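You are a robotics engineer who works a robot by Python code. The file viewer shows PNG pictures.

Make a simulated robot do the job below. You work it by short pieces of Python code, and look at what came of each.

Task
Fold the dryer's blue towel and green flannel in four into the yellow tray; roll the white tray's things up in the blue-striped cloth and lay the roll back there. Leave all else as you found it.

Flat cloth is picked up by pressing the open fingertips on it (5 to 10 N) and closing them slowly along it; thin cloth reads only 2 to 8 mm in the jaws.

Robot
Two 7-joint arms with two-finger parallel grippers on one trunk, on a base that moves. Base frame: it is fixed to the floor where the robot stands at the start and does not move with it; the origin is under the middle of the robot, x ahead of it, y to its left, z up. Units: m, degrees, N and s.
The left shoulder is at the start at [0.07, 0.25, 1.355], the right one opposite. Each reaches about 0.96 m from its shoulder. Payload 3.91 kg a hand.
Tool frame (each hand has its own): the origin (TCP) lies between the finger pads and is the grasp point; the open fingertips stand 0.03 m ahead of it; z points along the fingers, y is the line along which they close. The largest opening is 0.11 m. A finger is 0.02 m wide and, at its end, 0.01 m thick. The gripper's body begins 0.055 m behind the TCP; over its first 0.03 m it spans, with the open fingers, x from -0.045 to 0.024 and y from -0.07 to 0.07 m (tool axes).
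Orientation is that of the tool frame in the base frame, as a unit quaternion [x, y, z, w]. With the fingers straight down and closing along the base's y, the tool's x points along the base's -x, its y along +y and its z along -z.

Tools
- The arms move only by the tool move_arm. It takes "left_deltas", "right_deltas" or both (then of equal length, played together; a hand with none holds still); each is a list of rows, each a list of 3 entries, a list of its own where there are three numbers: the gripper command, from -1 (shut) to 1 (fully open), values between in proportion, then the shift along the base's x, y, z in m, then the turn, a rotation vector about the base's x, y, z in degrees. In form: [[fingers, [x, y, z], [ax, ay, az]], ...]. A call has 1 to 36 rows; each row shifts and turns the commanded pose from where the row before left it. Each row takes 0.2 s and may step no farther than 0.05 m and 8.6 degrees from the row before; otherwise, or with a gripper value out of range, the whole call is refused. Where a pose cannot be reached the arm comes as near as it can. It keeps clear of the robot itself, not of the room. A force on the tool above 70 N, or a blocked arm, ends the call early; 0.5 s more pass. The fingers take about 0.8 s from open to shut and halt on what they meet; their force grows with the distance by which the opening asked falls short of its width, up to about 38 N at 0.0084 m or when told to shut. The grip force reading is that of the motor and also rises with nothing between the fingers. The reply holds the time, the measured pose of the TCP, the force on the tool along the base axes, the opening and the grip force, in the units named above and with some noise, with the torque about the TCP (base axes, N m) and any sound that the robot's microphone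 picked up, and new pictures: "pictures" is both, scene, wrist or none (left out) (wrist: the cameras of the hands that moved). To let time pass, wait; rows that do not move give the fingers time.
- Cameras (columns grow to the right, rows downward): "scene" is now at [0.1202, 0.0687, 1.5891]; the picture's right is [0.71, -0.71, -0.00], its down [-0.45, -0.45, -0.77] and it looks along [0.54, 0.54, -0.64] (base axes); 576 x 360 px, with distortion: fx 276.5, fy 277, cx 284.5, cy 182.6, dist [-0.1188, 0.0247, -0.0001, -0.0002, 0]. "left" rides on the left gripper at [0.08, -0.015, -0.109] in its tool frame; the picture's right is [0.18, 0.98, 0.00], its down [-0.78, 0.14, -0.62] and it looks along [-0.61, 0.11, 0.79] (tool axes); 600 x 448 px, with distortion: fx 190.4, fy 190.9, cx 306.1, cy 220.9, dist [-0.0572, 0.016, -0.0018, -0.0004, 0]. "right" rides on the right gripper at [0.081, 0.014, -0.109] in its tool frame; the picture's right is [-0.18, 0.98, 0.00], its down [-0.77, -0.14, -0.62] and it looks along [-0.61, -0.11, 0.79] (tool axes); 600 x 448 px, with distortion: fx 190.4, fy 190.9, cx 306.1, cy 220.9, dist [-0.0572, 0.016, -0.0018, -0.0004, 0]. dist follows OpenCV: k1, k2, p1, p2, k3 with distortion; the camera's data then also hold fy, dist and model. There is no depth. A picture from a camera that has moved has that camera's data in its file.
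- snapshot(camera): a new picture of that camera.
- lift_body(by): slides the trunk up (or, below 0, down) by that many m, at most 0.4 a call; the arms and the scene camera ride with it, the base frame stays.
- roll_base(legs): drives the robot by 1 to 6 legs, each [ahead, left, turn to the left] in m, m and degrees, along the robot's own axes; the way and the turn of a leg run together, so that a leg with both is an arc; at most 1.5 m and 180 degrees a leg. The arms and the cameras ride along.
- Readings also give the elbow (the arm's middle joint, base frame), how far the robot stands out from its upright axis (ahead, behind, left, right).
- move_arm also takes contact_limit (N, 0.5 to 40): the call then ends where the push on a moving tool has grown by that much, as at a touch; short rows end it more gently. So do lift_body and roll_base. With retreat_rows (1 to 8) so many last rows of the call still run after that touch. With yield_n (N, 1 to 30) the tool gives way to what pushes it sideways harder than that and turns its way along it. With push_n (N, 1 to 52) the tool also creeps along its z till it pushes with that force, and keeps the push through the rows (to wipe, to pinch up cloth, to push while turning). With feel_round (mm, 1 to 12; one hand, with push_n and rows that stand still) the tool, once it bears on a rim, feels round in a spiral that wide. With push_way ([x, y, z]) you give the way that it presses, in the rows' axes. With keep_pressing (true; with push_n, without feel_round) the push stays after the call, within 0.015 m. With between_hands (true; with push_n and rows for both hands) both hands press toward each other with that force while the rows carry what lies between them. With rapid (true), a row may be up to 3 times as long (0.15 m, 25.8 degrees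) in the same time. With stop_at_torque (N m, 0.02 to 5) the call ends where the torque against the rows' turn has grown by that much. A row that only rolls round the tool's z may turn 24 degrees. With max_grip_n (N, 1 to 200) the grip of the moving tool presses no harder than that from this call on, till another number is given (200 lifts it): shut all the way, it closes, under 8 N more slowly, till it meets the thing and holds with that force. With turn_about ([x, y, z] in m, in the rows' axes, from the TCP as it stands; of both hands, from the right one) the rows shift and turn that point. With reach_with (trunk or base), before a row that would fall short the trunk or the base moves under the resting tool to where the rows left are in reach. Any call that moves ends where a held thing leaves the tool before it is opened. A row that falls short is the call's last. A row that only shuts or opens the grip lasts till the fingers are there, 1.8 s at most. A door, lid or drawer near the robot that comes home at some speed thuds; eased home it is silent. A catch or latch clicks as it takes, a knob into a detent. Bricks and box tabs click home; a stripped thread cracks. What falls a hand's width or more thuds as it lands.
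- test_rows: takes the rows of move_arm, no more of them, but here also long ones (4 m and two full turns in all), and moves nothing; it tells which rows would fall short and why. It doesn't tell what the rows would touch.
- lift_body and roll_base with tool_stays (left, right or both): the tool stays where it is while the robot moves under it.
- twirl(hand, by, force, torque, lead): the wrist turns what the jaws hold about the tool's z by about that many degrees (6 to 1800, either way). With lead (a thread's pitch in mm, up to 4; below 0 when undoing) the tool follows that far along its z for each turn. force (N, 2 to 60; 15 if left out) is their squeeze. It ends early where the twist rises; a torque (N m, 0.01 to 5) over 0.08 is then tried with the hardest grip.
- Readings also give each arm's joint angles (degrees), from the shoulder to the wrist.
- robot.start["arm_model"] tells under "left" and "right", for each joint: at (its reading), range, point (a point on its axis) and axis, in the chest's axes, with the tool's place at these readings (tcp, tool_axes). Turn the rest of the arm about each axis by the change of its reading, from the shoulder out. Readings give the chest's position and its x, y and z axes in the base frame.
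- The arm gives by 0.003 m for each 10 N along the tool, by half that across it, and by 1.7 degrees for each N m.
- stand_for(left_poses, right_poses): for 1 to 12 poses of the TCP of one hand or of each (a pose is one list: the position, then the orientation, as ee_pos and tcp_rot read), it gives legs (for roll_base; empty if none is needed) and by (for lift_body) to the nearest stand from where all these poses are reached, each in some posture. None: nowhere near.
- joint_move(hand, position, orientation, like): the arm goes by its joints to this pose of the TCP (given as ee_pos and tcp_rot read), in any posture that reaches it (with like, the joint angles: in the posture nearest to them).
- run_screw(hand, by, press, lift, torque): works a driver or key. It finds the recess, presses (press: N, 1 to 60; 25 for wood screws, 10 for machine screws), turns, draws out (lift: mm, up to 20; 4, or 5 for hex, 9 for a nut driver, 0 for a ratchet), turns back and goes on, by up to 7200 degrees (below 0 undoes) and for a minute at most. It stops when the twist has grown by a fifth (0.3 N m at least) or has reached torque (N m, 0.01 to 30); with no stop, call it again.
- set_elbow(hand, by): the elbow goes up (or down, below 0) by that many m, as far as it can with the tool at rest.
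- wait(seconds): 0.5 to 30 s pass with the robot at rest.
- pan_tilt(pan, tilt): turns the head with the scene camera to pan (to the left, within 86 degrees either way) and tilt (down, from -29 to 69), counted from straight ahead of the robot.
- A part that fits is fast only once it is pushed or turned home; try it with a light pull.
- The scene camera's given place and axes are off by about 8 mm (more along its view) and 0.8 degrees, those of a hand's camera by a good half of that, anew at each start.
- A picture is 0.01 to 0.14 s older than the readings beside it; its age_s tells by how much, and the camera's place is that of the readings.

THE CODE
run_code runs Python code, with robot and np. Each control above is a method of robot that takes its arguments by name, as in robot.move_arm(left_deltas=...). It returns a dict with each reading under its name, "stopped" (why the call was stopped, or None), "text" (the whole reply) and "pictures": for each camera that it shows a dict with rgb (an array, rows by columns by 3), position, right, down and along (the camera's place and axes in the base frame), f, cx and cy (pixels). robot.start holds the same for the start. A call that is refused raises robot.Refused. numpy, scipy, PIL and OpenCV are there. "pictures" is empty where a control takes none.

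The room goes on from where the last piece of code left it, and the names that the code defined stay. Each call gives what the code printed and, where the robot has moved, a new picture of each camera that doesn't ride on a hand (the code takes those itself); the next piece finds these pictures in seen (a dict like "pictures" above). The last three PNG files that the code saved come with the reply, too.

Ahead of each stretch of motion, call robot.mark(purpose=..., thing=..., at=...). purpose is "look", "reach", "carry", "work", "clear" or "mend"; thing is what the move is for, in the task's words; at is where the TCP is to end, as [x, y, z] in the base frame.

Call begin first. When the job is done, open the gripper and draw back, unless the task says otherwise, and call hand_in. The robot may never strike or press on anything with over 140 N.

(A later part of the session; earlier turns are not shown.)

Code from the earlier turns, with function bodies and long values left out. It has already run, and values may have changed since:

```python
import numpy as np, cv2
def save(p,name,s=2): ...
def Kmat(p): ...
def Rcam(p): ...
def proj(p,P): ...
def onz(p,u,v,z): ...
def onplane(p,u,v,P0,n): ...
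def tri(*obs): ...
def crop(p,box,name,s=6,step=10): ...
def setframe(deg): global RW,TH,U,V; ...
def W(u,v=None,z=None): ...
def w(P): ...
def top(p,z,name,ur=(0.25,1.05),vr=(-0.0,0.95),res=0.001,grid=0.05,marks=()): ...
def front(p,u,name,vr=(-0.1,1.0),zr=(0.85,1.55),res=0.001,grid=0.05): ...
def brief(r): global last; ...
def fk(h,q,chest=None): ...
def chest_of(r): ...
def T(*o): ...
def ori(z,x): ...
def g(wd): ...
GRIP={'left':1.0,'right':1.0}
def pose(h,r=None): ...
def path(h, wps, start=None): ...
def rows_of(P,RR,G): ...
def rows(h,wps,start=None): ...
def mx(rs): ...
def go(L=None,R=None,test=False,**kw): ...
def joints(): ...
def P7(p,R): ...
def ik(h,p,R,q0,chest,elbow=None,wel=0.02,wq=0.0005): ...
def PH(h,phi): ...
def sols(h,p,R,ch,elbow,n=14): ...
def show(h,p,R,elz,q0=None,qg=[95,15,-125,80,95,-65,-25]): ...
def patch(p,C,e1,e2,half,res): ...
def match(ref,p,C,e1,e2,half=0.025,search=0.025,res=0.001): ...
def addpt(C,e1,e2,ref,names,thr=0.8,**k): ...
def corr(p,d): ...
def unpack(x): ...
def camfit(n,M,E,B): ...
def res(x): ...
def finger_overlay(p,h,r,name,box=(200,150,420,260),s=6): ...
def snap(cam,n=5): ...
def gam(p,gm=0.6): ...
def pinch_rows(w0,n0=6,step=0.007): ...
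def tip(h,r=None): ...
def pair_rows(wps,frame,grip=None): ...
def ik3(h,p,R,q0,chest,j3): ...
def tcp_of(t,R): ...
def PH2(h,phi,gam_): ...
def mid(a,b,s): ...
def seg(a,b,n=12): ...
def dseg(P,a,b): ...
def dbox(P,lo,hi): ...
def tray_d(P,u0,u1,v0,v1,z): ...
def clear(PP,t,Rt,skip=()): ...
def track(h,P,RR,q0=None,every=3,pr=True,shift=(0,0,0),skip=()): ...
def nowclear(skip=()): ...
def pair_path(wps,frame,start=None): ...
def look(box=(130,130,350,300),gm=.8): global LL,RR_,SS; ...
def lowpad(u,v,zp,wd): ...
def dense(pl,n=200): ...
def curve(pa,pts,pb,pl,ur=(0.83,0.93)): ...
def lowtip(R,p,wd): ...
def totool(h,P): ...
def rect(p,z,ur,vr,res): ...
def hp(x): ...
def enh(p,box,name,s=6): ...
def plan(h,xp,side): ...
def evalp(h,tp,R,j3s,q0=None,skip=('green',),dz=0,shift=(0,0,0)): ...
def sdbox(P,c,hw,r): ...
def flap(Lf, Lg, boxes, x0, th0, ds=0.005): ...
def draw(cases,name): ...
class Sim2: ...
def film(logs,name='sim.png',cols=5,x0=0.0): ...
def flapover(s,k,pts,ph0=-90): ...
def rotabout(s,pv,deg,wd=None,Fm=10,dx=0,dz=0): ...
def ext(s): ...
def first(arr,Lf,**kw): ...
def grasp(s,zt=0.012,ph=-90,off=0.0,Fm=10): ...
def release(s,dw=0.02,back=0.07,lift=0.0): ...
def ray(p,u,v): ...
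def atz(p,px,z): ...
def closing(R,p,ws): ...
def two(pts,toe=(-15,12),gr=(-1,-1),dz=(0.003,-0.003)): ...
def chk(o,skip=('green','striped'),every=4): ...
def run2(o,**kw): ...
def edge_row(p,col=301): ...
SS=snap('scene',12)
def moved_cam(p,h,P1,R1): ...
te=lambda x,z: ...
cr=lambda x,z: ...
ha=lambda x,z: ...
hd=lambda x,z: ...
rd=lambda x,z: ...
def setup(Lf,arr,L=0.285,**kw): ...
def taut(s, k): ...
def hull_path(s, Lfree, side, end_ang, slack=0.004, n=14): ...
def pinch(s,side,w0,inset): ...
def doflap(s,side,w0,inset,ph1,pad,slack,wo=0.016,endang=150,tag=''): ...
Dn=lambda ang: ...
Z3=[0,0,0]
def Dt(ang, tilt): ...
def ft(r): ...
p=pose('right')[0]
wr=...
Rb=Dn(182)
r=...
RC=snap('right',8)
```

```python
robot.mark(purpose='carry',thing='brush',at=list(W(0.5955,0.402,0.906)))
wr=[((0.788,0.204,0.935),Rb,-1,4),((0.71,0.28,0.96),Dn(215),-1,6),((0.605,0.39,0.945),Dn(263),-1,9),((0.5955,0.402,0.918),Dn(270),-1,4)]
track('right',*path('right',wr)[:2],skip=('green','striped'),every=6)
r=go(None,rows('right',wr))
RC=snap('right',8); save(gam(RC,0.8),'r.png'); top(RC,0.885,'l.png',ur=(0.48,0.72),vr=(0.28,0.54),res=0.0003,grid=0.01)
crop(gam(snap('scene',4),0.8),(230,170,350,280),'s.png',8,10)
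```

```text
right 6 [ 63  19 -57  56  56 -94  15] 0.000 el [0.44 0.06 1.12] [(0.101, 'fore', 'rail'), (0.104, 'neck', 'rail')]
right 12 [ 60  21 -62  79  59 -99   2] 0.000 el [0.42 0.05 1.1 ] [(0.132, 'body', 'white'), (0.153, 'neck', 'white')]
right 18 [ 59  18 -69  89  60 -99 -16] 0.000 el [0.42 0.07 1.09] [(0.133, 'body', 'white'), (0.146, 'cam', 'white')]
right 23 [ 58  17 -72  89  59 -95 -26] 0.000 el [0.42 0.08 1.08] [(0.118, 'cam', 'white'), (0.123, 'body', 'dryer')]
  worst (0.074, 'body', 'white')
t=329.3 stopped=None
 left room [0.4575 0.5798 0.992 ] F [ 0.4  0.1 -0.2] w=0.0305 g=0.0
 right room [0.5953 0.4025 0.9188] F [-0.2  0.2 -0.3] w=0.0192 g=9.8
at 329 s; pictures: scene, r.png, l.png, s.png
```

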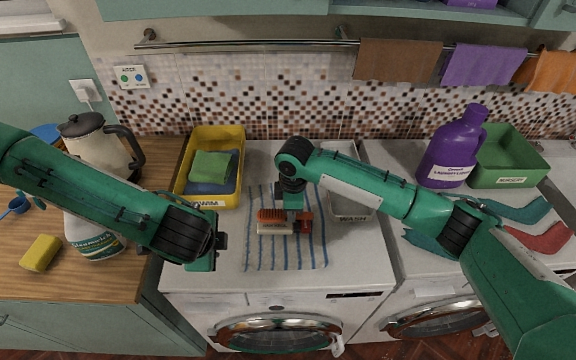

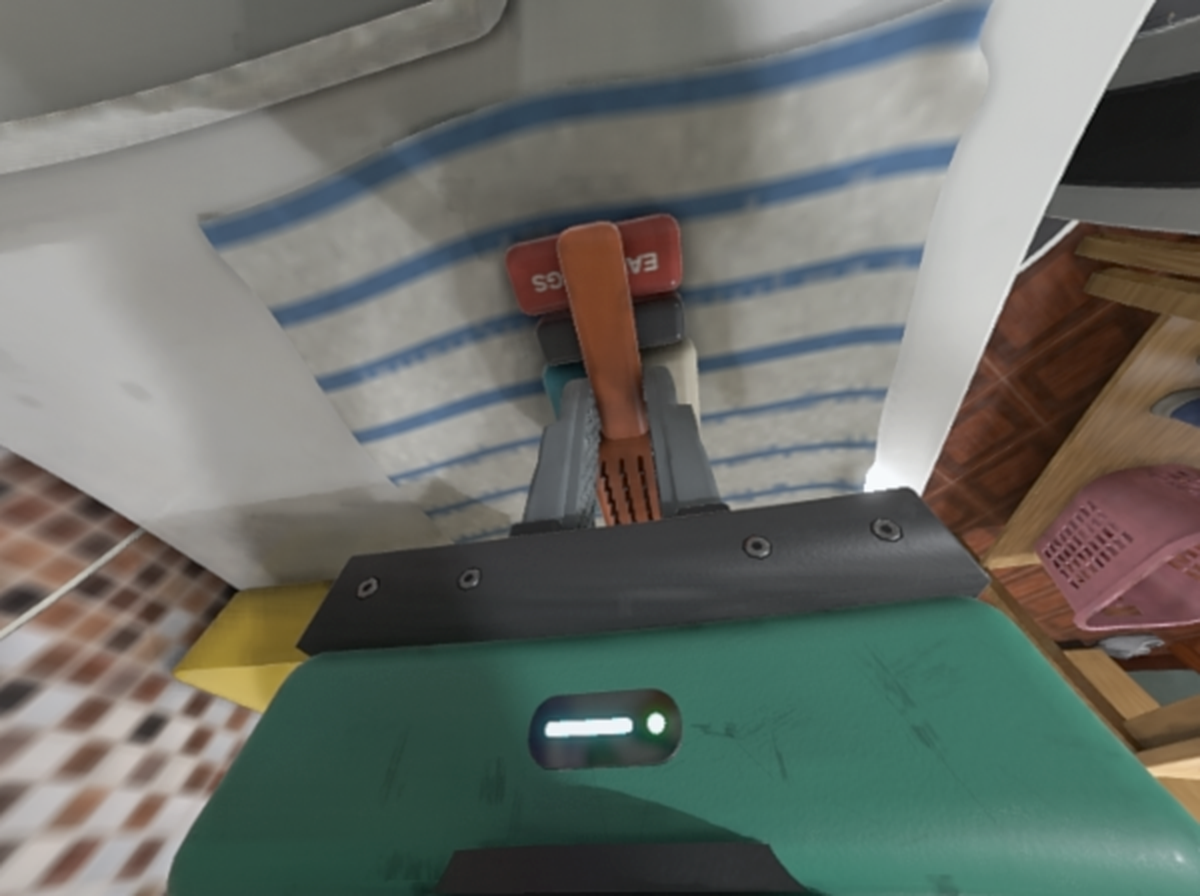

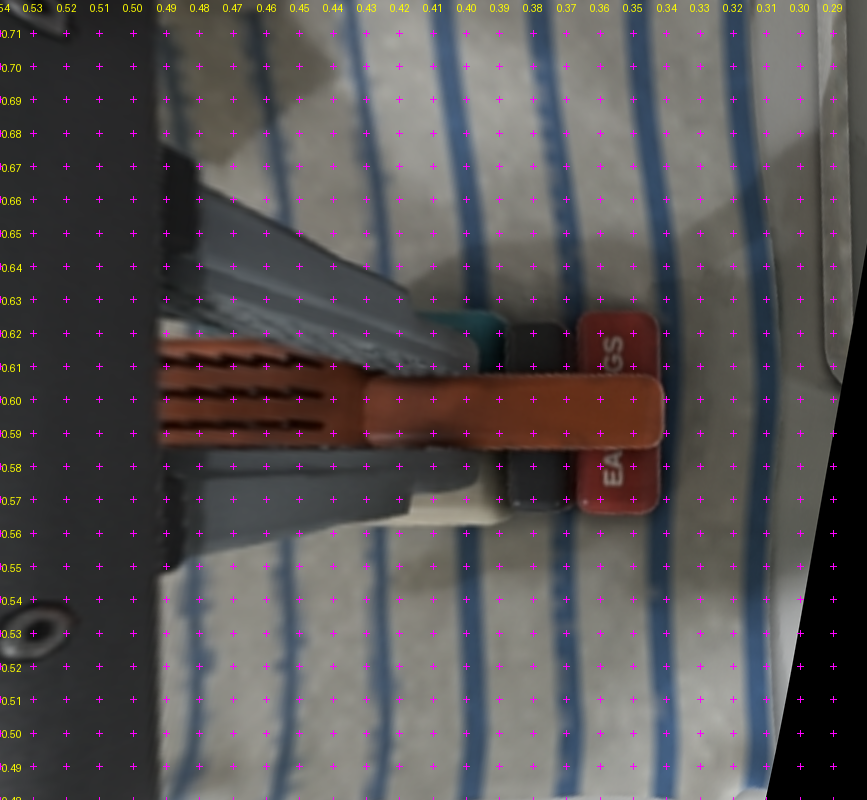

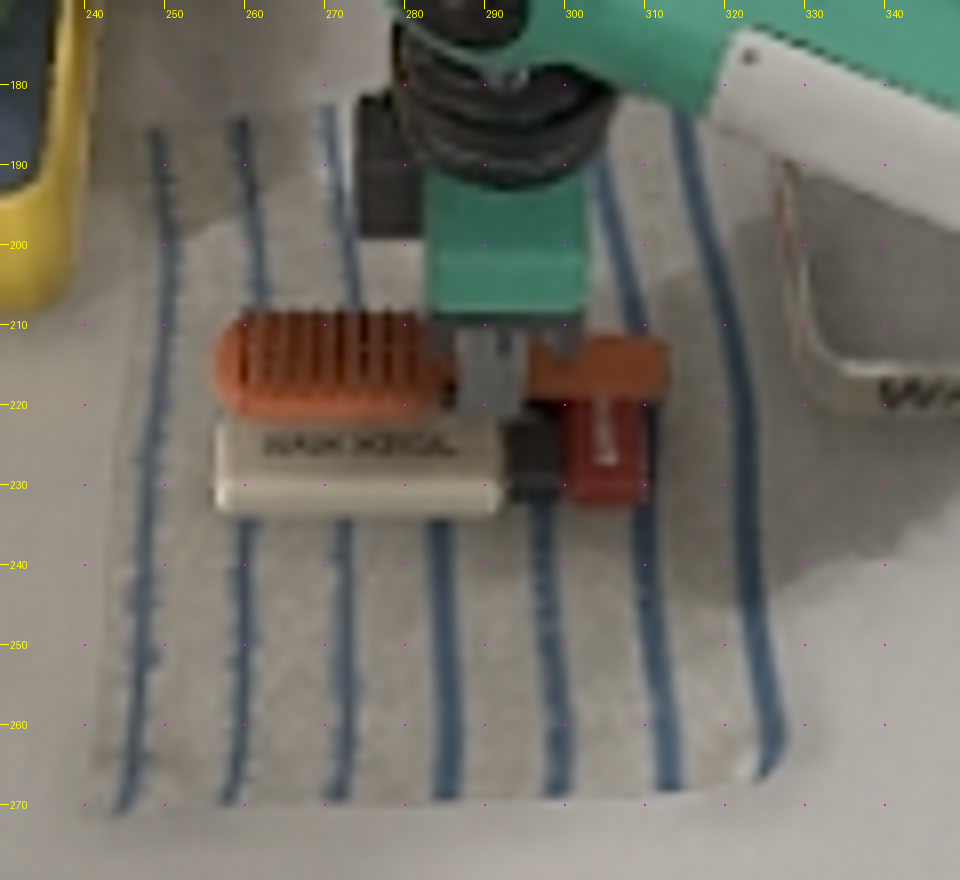

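```python
r=go(None,rows('right',[((0.5955,0.403,0.910),Dn(270),-1,2),((0.5955,0.403,0.902),Dn(270),-1,3)]),contact_limit=2)
p=pose('right')[0]; print(p)
robot.mark(purpose='reach',thing='blue-striped cloth, near edge',at=list(W(0.482,0.345,0.905)))
VL,VR=PH('left',-90),PH('right',-90)
wr=[(p+[0,0,0.001],VR,g(0.032),2),(p+[0,0,0.035],VR,g(0.036),3),((0.53,0.36,0.94),VR,g(0.036),5),((0.482,0.345,0.905),VR,g(0.036),6)]
pl=pose('left')[0]
wl=[(pl,pose('left')[1],g(0.031),4),((0.475,0.53,0.955),mid(pose('left')[1],VL,0.7),g(0.036),6),((0.482,0.49,0.905),VL,g(0.036),6)]
track('left',*path('left',wl)[:2],skip=('green','striped'),every=8); track('right',*path('right',wr)[:2],skip=('green','striped'),every=8)
Lr,Rr_=rows('left',wl),rows('right',wr); go(Lr,Rr_,test=True)
r=go(Lr,Rr_,max_grip_n=200); joints(); nowclear(('green','striped'))
LL=snap('left',8); RR_=snap('right',8)
top(LL,0.854,'l.png',ur=(0.42,0.66),vr=(0.34,0.60),res=0.0004,grid=0.01); top(RR_,0.852,'r.png',ur=(0.42,0.66),vr=(0.26,0.50),res=0.0004,grid=0.01)
```

```text
t=330.9 stopped=stopped in row 5 (right hand): the force on the tool changed by as much as was asked; the commanded pose now lies on the row's line, as far along as the tool got
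 left room [0.4575 0.5798 0.9918] F [ 0.4  0.1 -0.1] w=0.0305 g=0.1
 right room [0.5952 0.4025 0.9042] F [-0.2 -0.3  0.7] w=0.0192 g=10.2
[0.5952 0.4025 0.9042]
left 8 [  98   33 -123  127   63  -65   13] 0.000 el [0.44 0.88 1.33] [(0.093, 'fore', 'spray'), (0.114, 'upper', 'spray')]
left 16 [  90   23 -120  111   78  -62    2] 0.000 el [0.47 0.81 1.27] [(0.063, 'upper', 'spray'), (0.066, 'fore', 'spray')]
  worst (0.063, 'upper', 'spray')
right 8 [ 57  22 -71  98  60 -98 -22] 0.000 el [0.41 0.04 1.09] [(0.13, 'body', 'white'), (0.144, 'cam', 'white')]
right 16 [ 50  30 -74 112  56 -97 -16] 0.000 el [ 0.37 -0.01  1.06] [(0.101, 'body', 'white'), (0.11, 'body', 'dryer')]
  worst (0.101, 'body', 'white')
[(np.float64(0.0141), np.float64(2.94), 16), (np.float64(0.0205), np.float64(0.08), 16)]
every row is in reach
t=334.7 stopped=None
 left room [0.4816 0.4892 0.9051] F [ 0.1  0.4 -0.1] w=0.0365 g=0.0
 right room [0.4816 0.3448 0.9052] F [ 0.1  0.3 -0.2] w=0.0365 g=0.0
left [89.7, 22.3, -120.6, 111.1, 77.3, -61.6, 3.0] elbow [0.4717 0.8138 1.276 ]
right [49.6, 30.1, -73.6, 112.4, 55.7, -97.1, -15.7] elbow [ 0.3621 -0.0051  1.062 ]
chest [0.0262 0.4321 1.288 ]
left [(0.065, 'upper', 'spray'), (0.068, 'fore', 'spray'), (0.111, 'body', 'dryer')]
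right [(0.104, 'body', 'white'), (0.111, 'body', 'dryer'), (0.131, 'neck', 'dryer')]
at 335 s; pictures: scene, l.png, r.png
```

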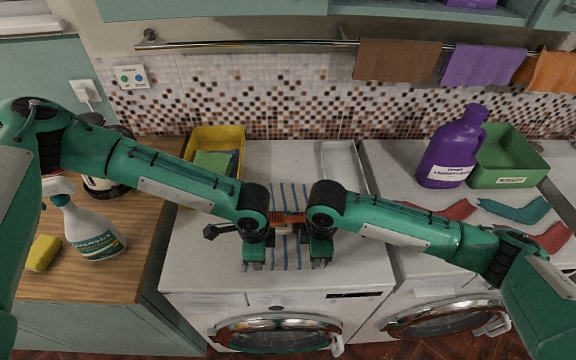

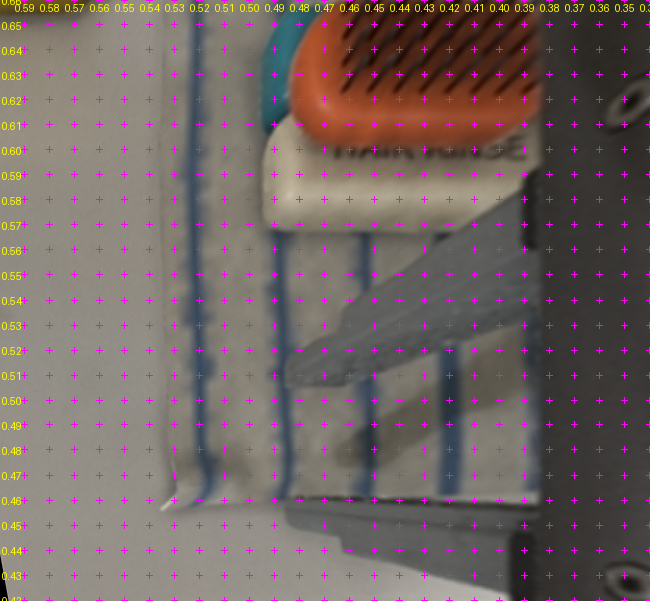

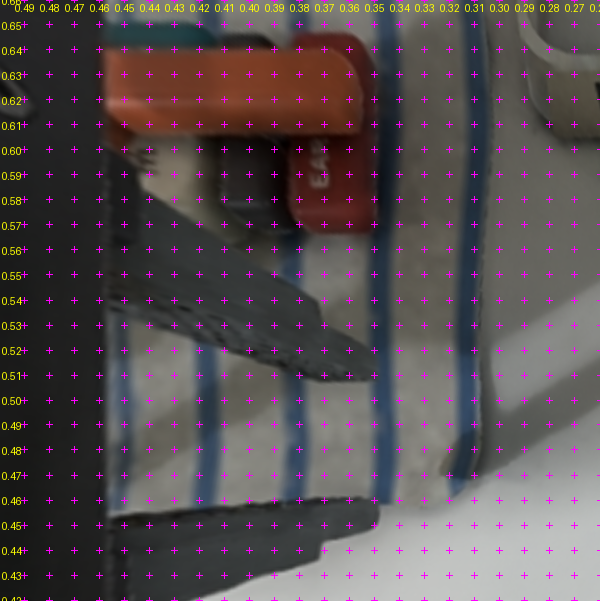

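```python
look()
print(pose('left'), pose('right'))
```

```text
(array([0.4816, 0.4892, 0.9051]), Rotation.from_matrix(array([[-0.3454,  0.9385,  0.0044],
                            [ 0.9385,  0.3454, -0.0006],
                            [-0.0021,  0.0039, -1.    ]]))) (array([0.4816, 0.3448, 0.9052]), Rotation.from_matrix(array([[ 0.3412, -0.94  ,  0.0016],
                            [-0.94  , -0.3412, -0.0011],
                            [ 0.0016, -0.0011, -1.    ]])))
at 335 s; pictures: l.png, r.png, s.png
```

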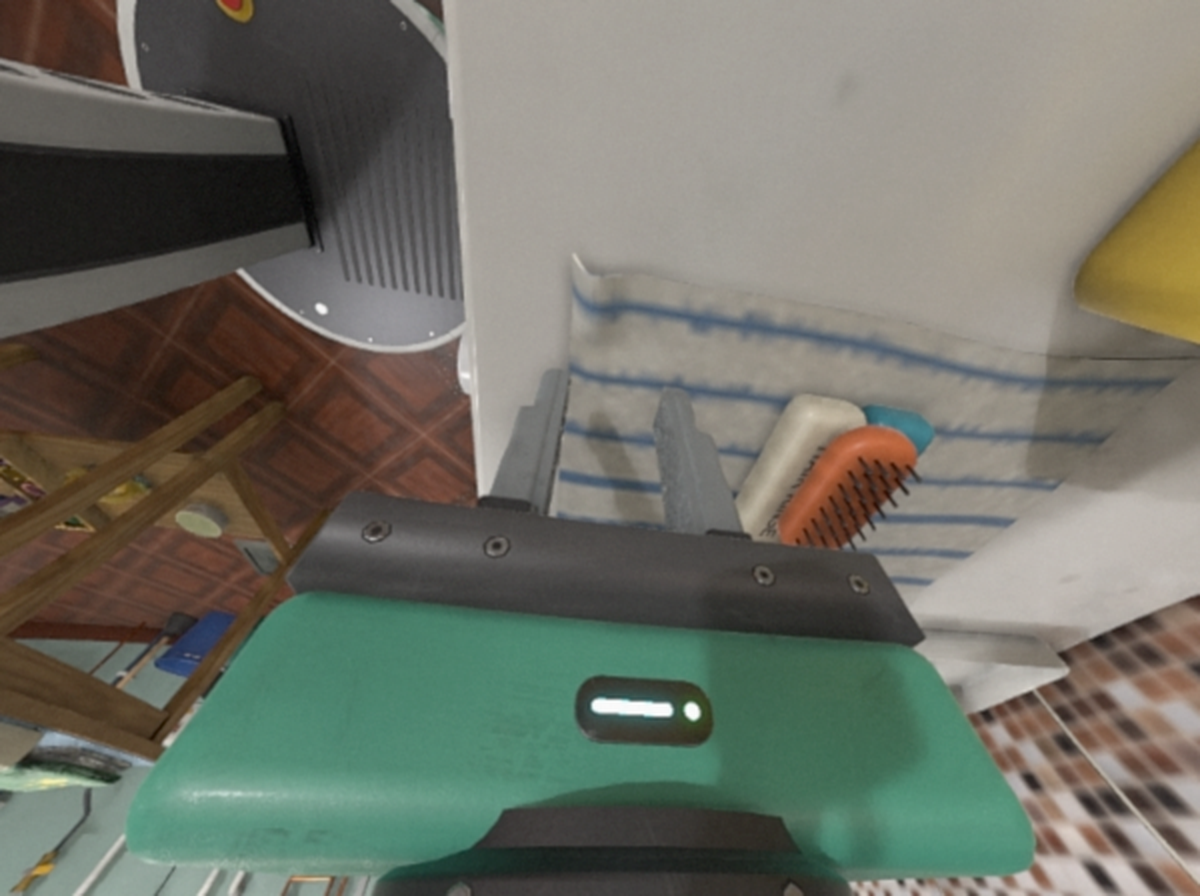

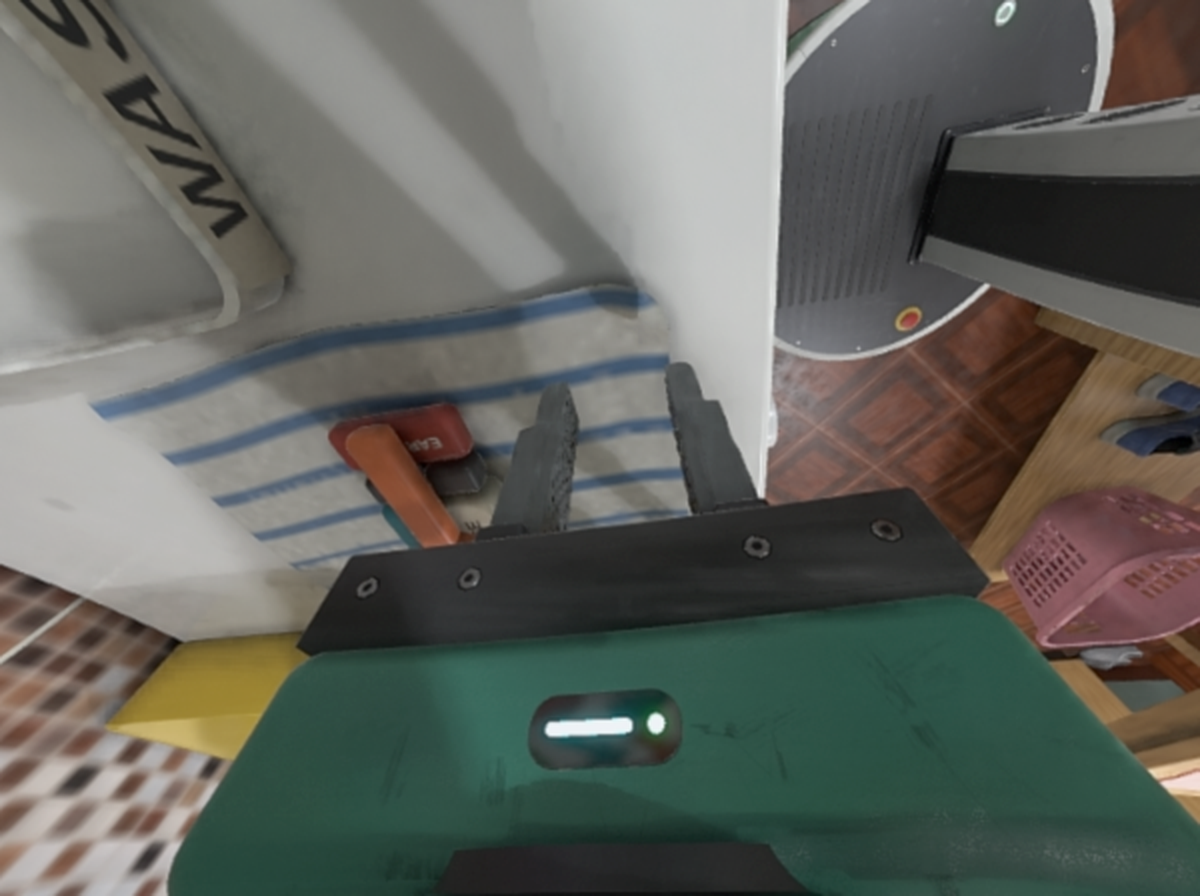

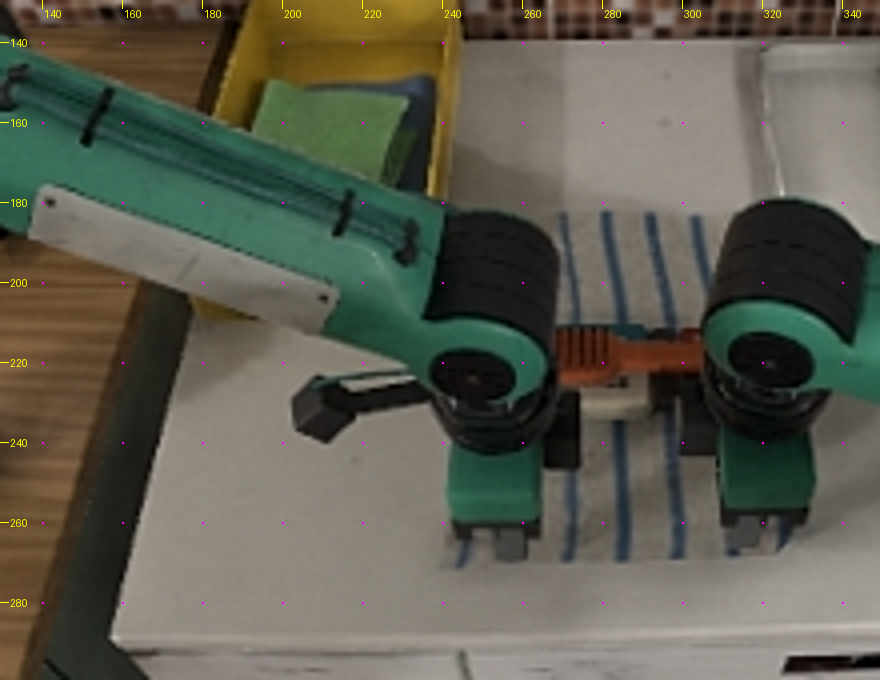

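```python
robot.mark(purpose='reach',thing='blue-striped cloth, near edge',at=list(W(0.485,0.489,0.884)))
L=rows('left',[((0.485,0.4892,0.893),VL,g(0.036),2),((0.485,0.4892,0.880),VL,g(0.036),3)])
R=rows('right',[((0.485,0.3448,0.891),VR,g(0.036),2),((0.485,0.3448,0.878),VR,g(0.036),3)])
r=go(L,R,contact_limit=3)
look()
```

```text
t=336.6 stopped=stopped in row 5 (left hand): the force on the tool changed by as much as was asked; the commanded pose now lies on the row's line, as far along as the tool got
 left room [0.4849 0.4891 0.8834] F [0.  0.6 0.5] w=0.0324 g=0.4
 right room [0.4854 0.3448 0.881 ] F [-0.2  0.2 -0.2] w=0.0365 g=0.1
at 337 s; pictures: scene, l.png, r.png, s.png
```

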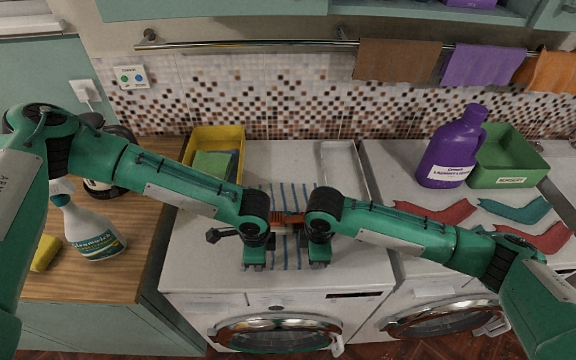

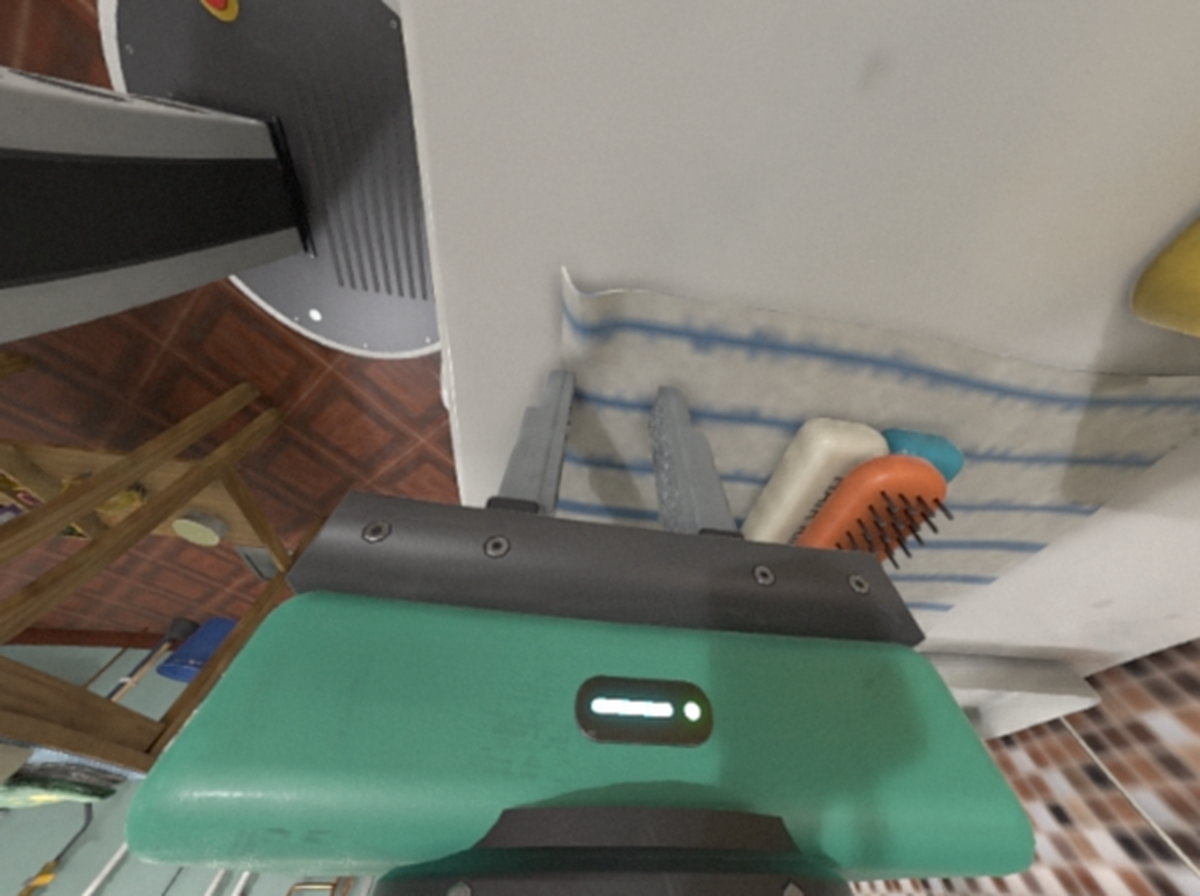

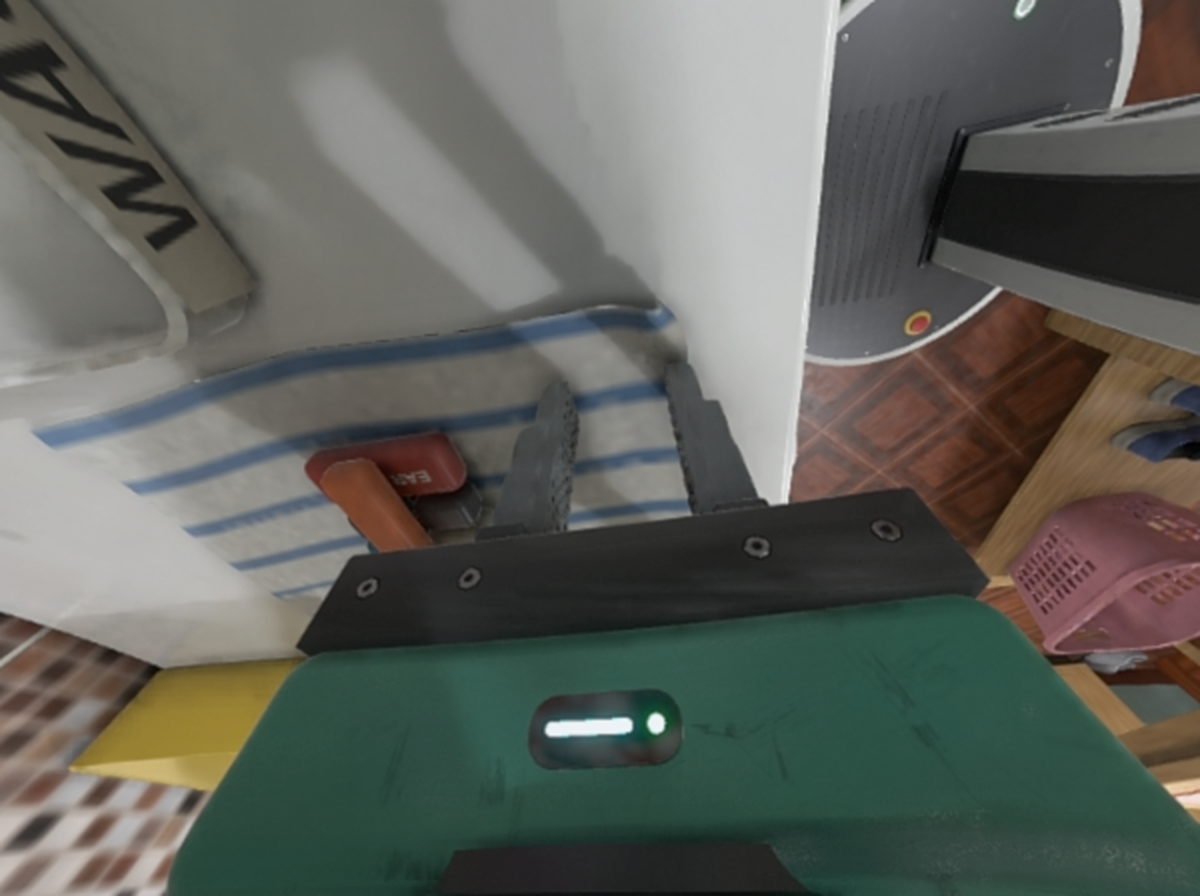

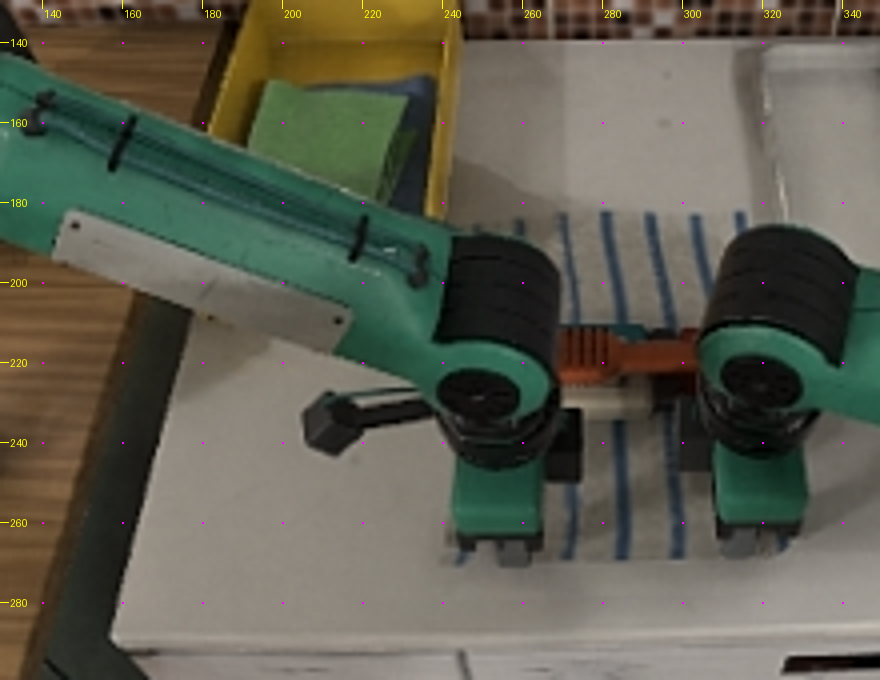

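```python
robot.mark(purpose='work',thing='blue-striped cloth: pinch the near edge',at=list(W(0.50,0.489,0.883)))
def pinch_shift(h,w0,sgn,n0=5,n=4,wend=0.007):
    rr=[[GRIP[h],Z3,Z3]]*n0
    ws=np.linspace(w0,wend,n+1)
    for a,b in zip(ws[:-1],ws[1:]):
        rr.append([float(g(b)),[float(x) for x in (W(sgn*(a-b)/2,0,0)-W(0,0,0))],Z3])
    rr.append([-1.0,[float(x) for x in (W(sgn*(wend-0.004)/2,0,0)-W(0,0,0))],Z3])
    rr.append([-1.0,Z3,Z3])
    return rr
L=pinch_shift('left',0.0324,+1); R=pinch_shift('right',0.0365,+1)
print(L[5:])
r=go(L,R,push_n=7)
look()
```

```text
[[-0.5263636363636364, [0.00298352407099526, 0.0010859139550589984, 0.0], [0, 0, 0]], [-0.6418181818181818, [0.0029835240709952583, 0.0010859139550589978, 0.0], [0, 0, 0]], [-0.7572727272727273, [0.0029835240709952583, 0.0010859139550589978, 0.0], [0, 0, 0]], [-0.8727272727272727, [0.0029835240709952596, 0.0010859139550589982, 0.0], [0, 0, 0]], [-1.0, [0.0014095389311788626, 0.0005130302149885031, 0.0], [0, 0, 0]], [-1.0, [0, 0, 0], [0, 0, 0]]]
t=339.1 stopped=None
 left room [0.4987 0.489  0.8831] F [-1.2  1.2  6.8] w=0.0022 g=36.2
 right room [0.5007 0.3451 0.8786] F [-1.8 -0.2  6.6] w=0.0022 g=37.5
at 339 s; pictures: scene, l.png, r.png, s.png
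```

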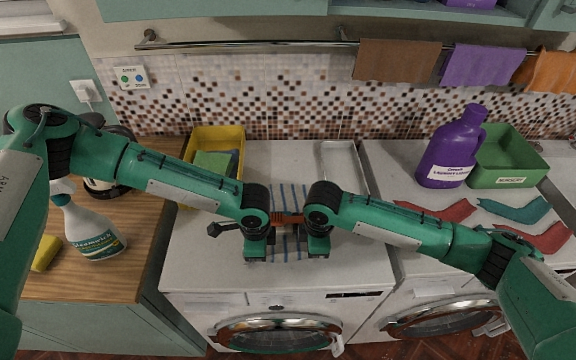

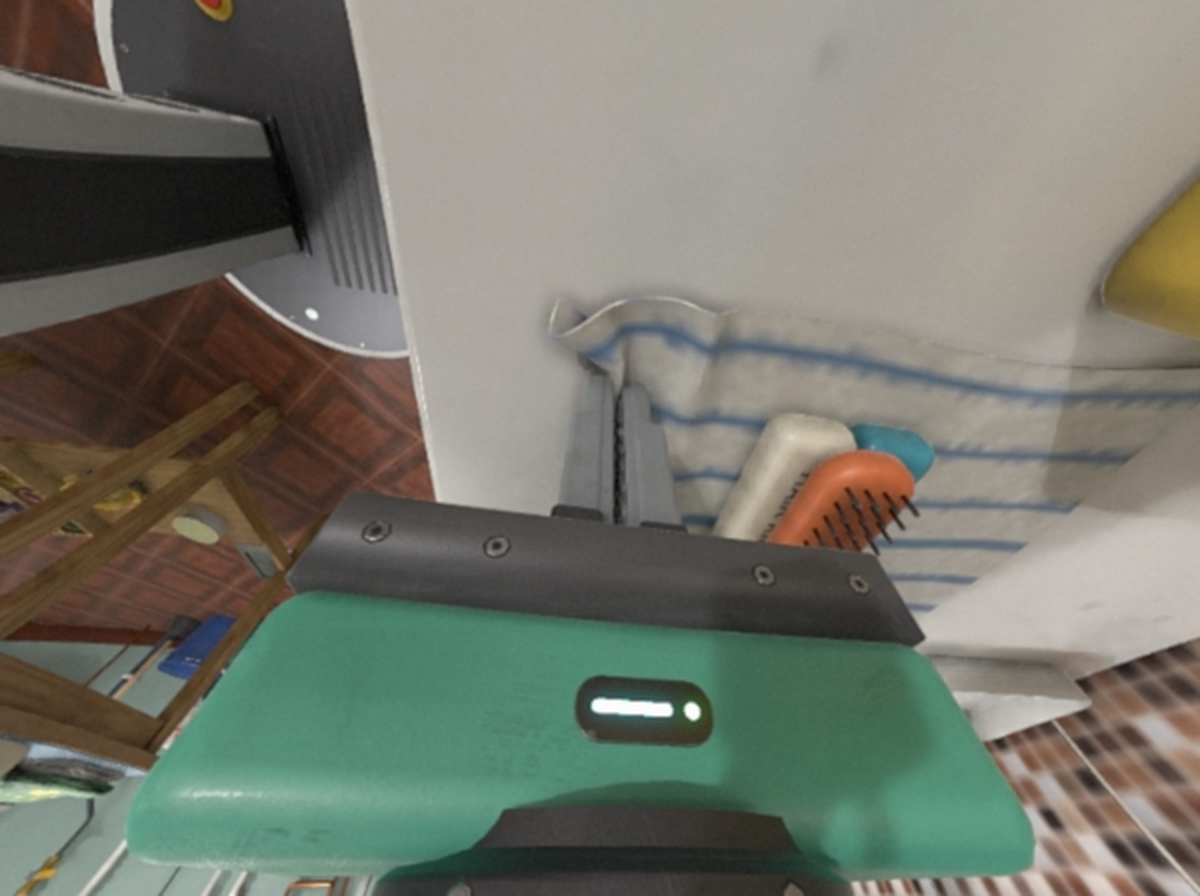

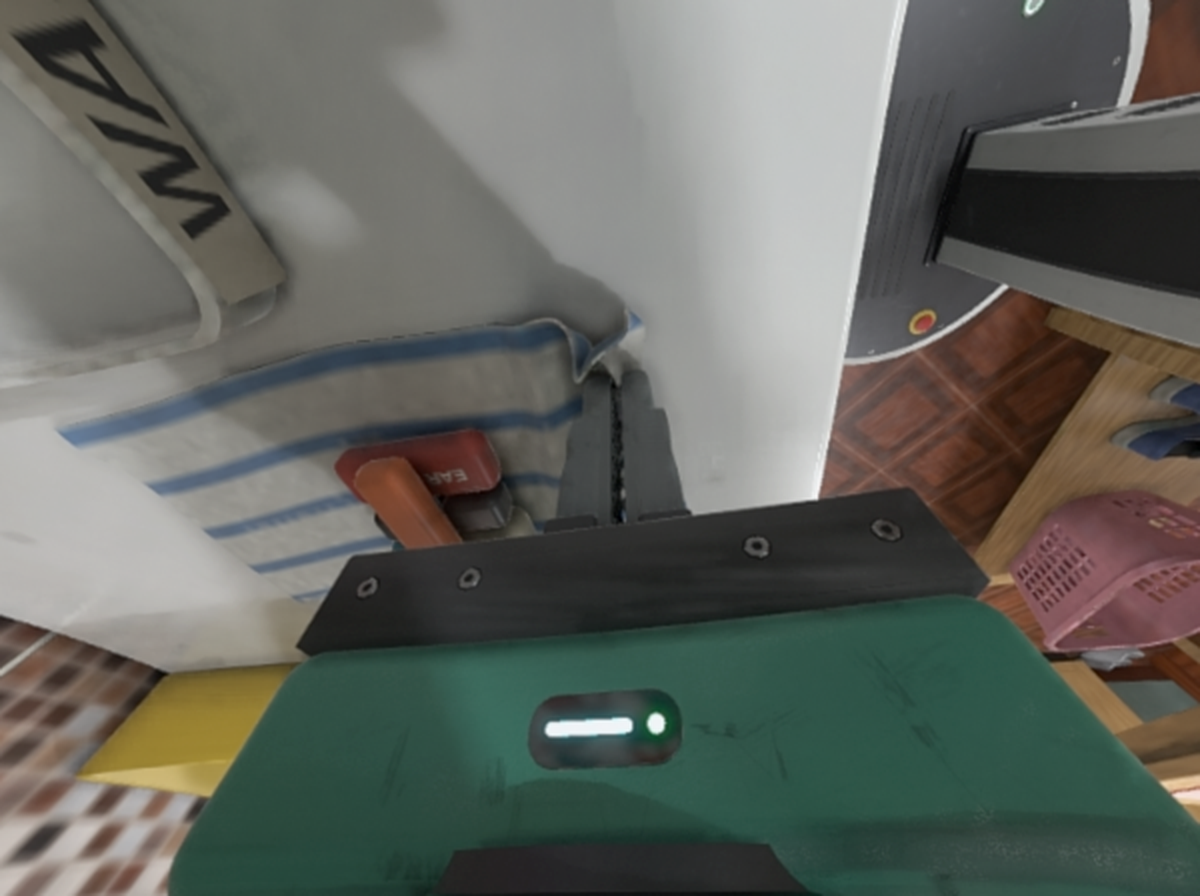

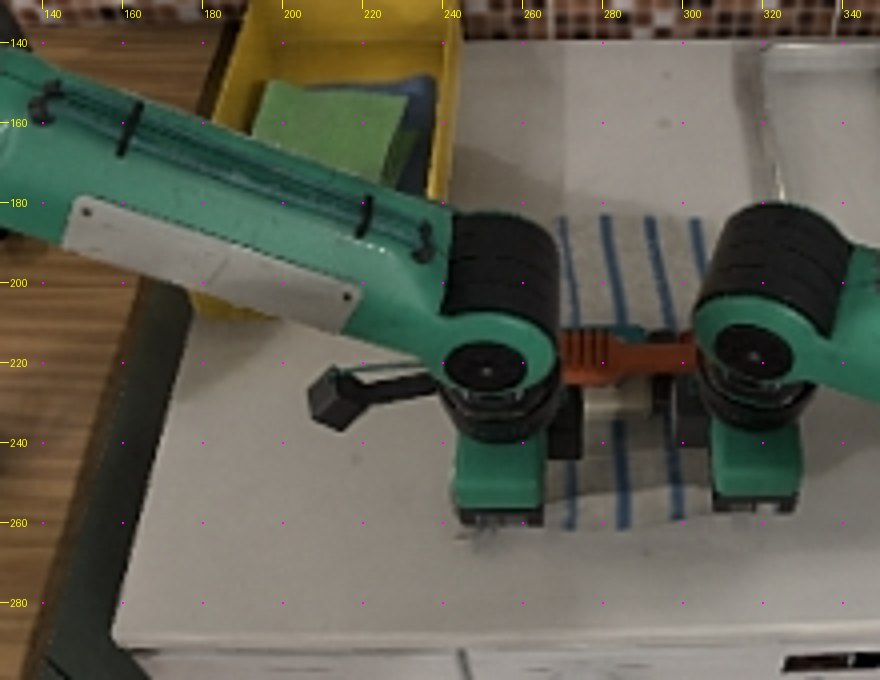

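```python
crop(gam(LL,0.8) if isinstance(gam(LL,0.8),dict) else LL,(250,130,380,240),'l.png',8,10)
crop(gam(RR_,0.6) if isinstance(gam(RR_,0.6),dict) else RR_,(240,130,370,270),'r.png',7,10)
crop(SS,(220,200,350,290),'s.png',8,10)
```

```text
at 339 s; pictures: l.png, r.png, s.png
```

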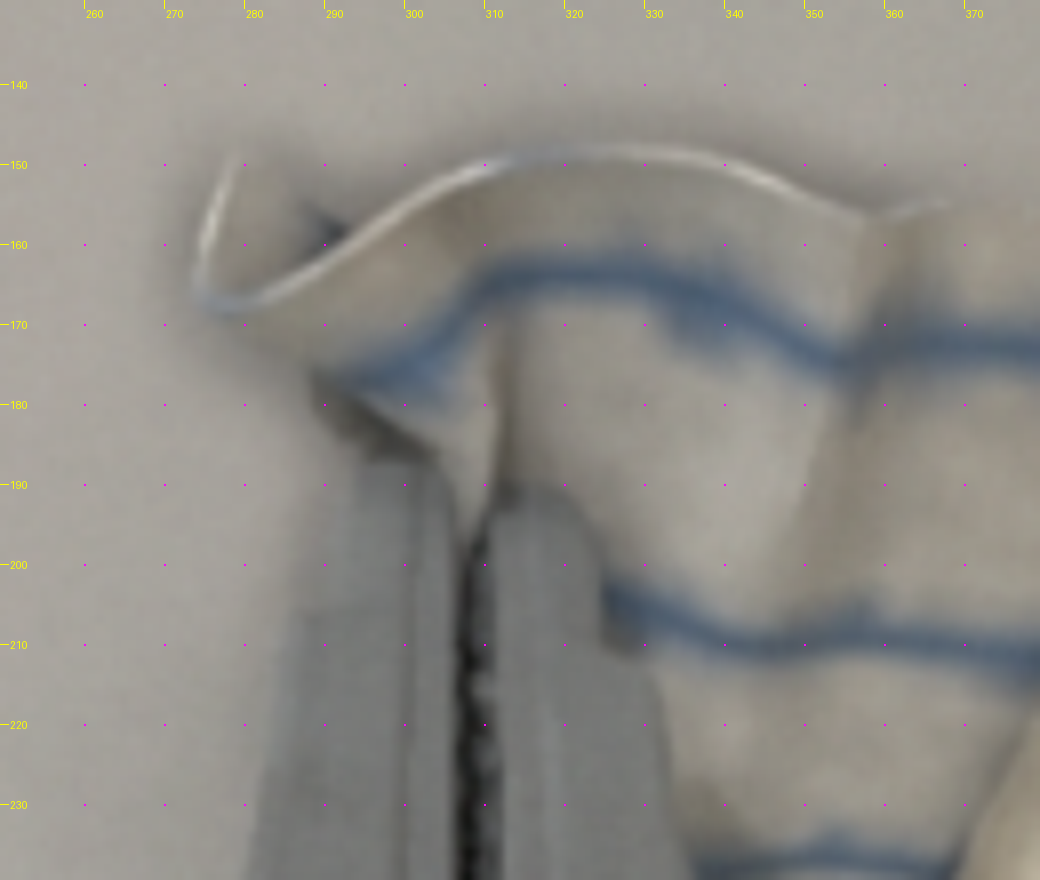

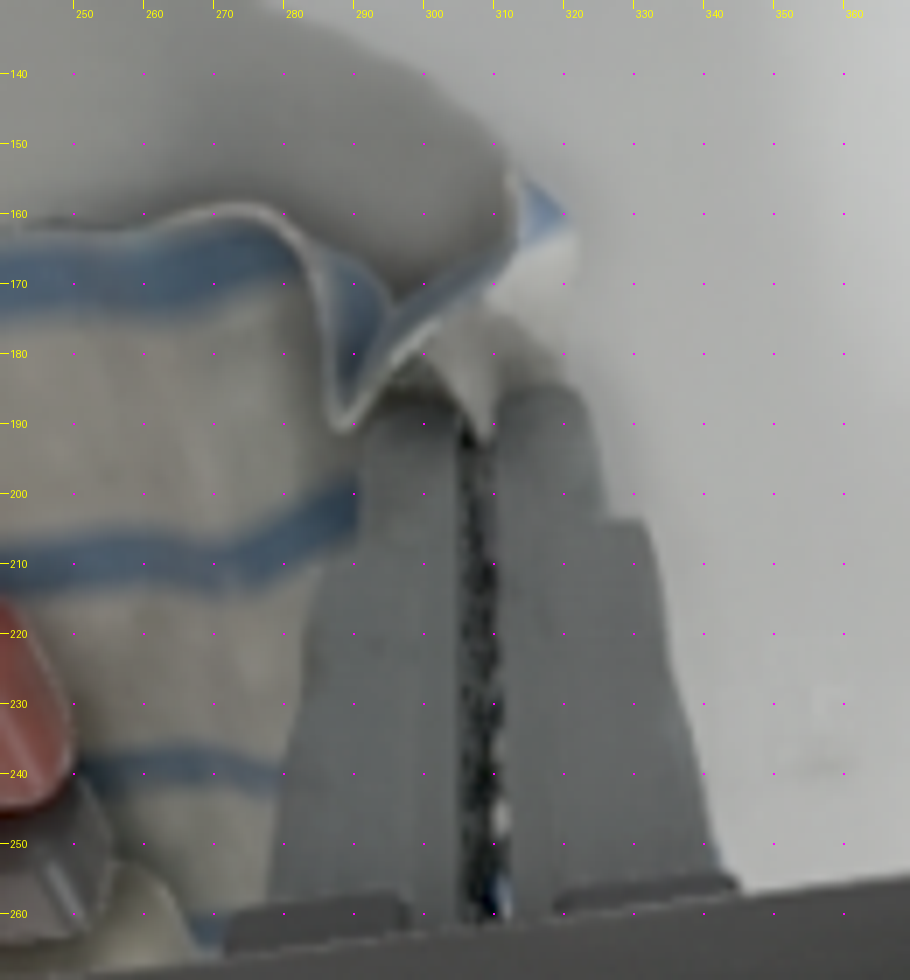

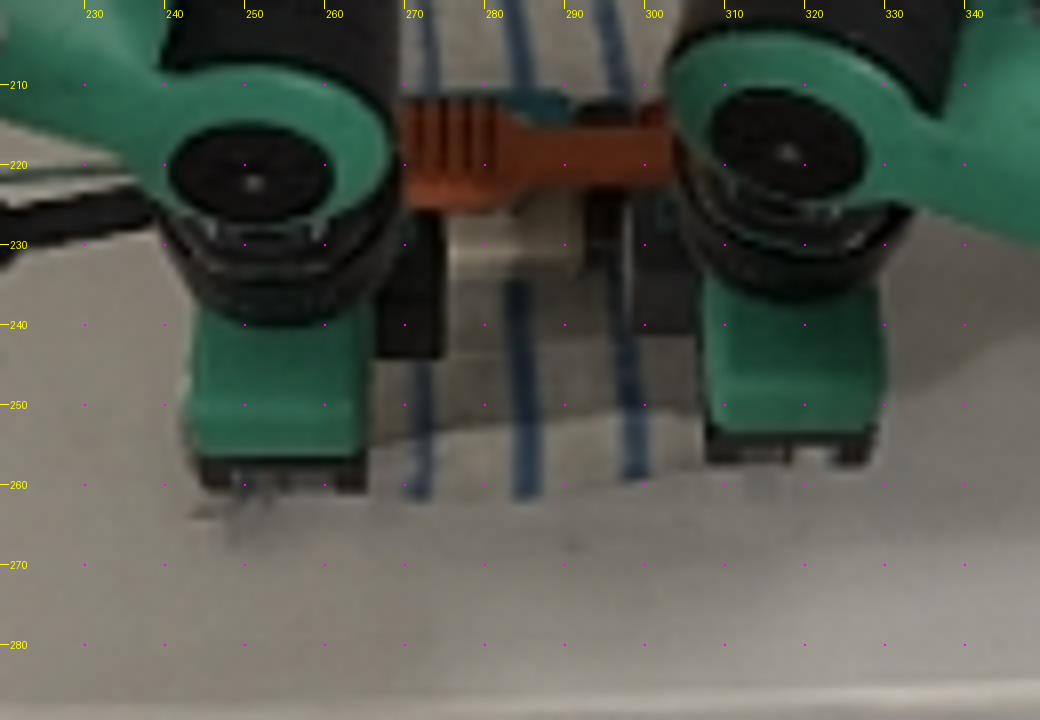

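```python
vc=0.417;hs=0.0715
pts=[(0.503,vc,0.864,-90,hs,1),(0.513,vc,0.885,-90,hs,2),(0.535,vc,0.905,-91,hs,2),(0.56,vc,0.911,-93,hs,2),(0.58,vc,0.907,-95,hs,2)]
o=two(pts,toe=(0,0),dz=(0.003,-0.003))
chk(o,every=3)
run2(o,test=True)
robot.mark(purpose='work',thing='blue-striped cloth: roll the near edge over the things',at=list(W(0.583,0.489,0.94)))
r=run2(o)
look()
```

```text
left 3 [  91   22 -119  106   82  -62   -4] 0.000 el [0.47 0.81 1.28] [(0.073, 'upper', 'spray'), (0.075, 'fore', 'spray')]
left 6 [  92   22 -117  100   89  -65  -12] 0.000 el [0.47 0.81 1.29] [(0.082, 'upper', 'spray'), (0.085, 'fore', 'spray')]
left 9 [  91   21 -115   92   95  -67  -20] 0.000 el [0.47 0.8  1.28] [(0.076, 'upper', 'spray'), (0.081, 'fore', 'spray')]
  worst (0.062, 'upper', 'spray')
right 3 [ 52  28 -72 107  58 -97 -19] 0.000 el [0.37 0.   1.07] [(0.094, 'body', 'white'), (0.117, 'body', 'dryer')]
right 6 [ 55  26 -70 101  62 -99 -23] 0.000 el [0.39 0.02 1.08] [(0.111, 'body', 'white'), (0.139, 'body', 'dryer')]
right 9 [ 57  24 -69  93  65 -99 -29] 0.000 el [0.4  0.03 1.09] [(0.105, 'body', 'white'), (0.131, 'cam', 'white')]
  worst (0.079, 'body', 'white')
[(np.float64(0.0152), np.float64(1.0), 9), (np.float64(0.0152), np.float64(1.0), 9)]
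every row is in reach
t=341.3 stopped=None
 left room [0.5834 0.4883 0.9368] F [ 0.2  0.6 -0.2] w=0.0022 g=36.2
 right room [0.5835 0.3451 0.9307] F [-0.1  0.1 -0.1] w=0.0022 g=37.9
at 341 s; pictures: scene, l.png, r.png, s.png
```

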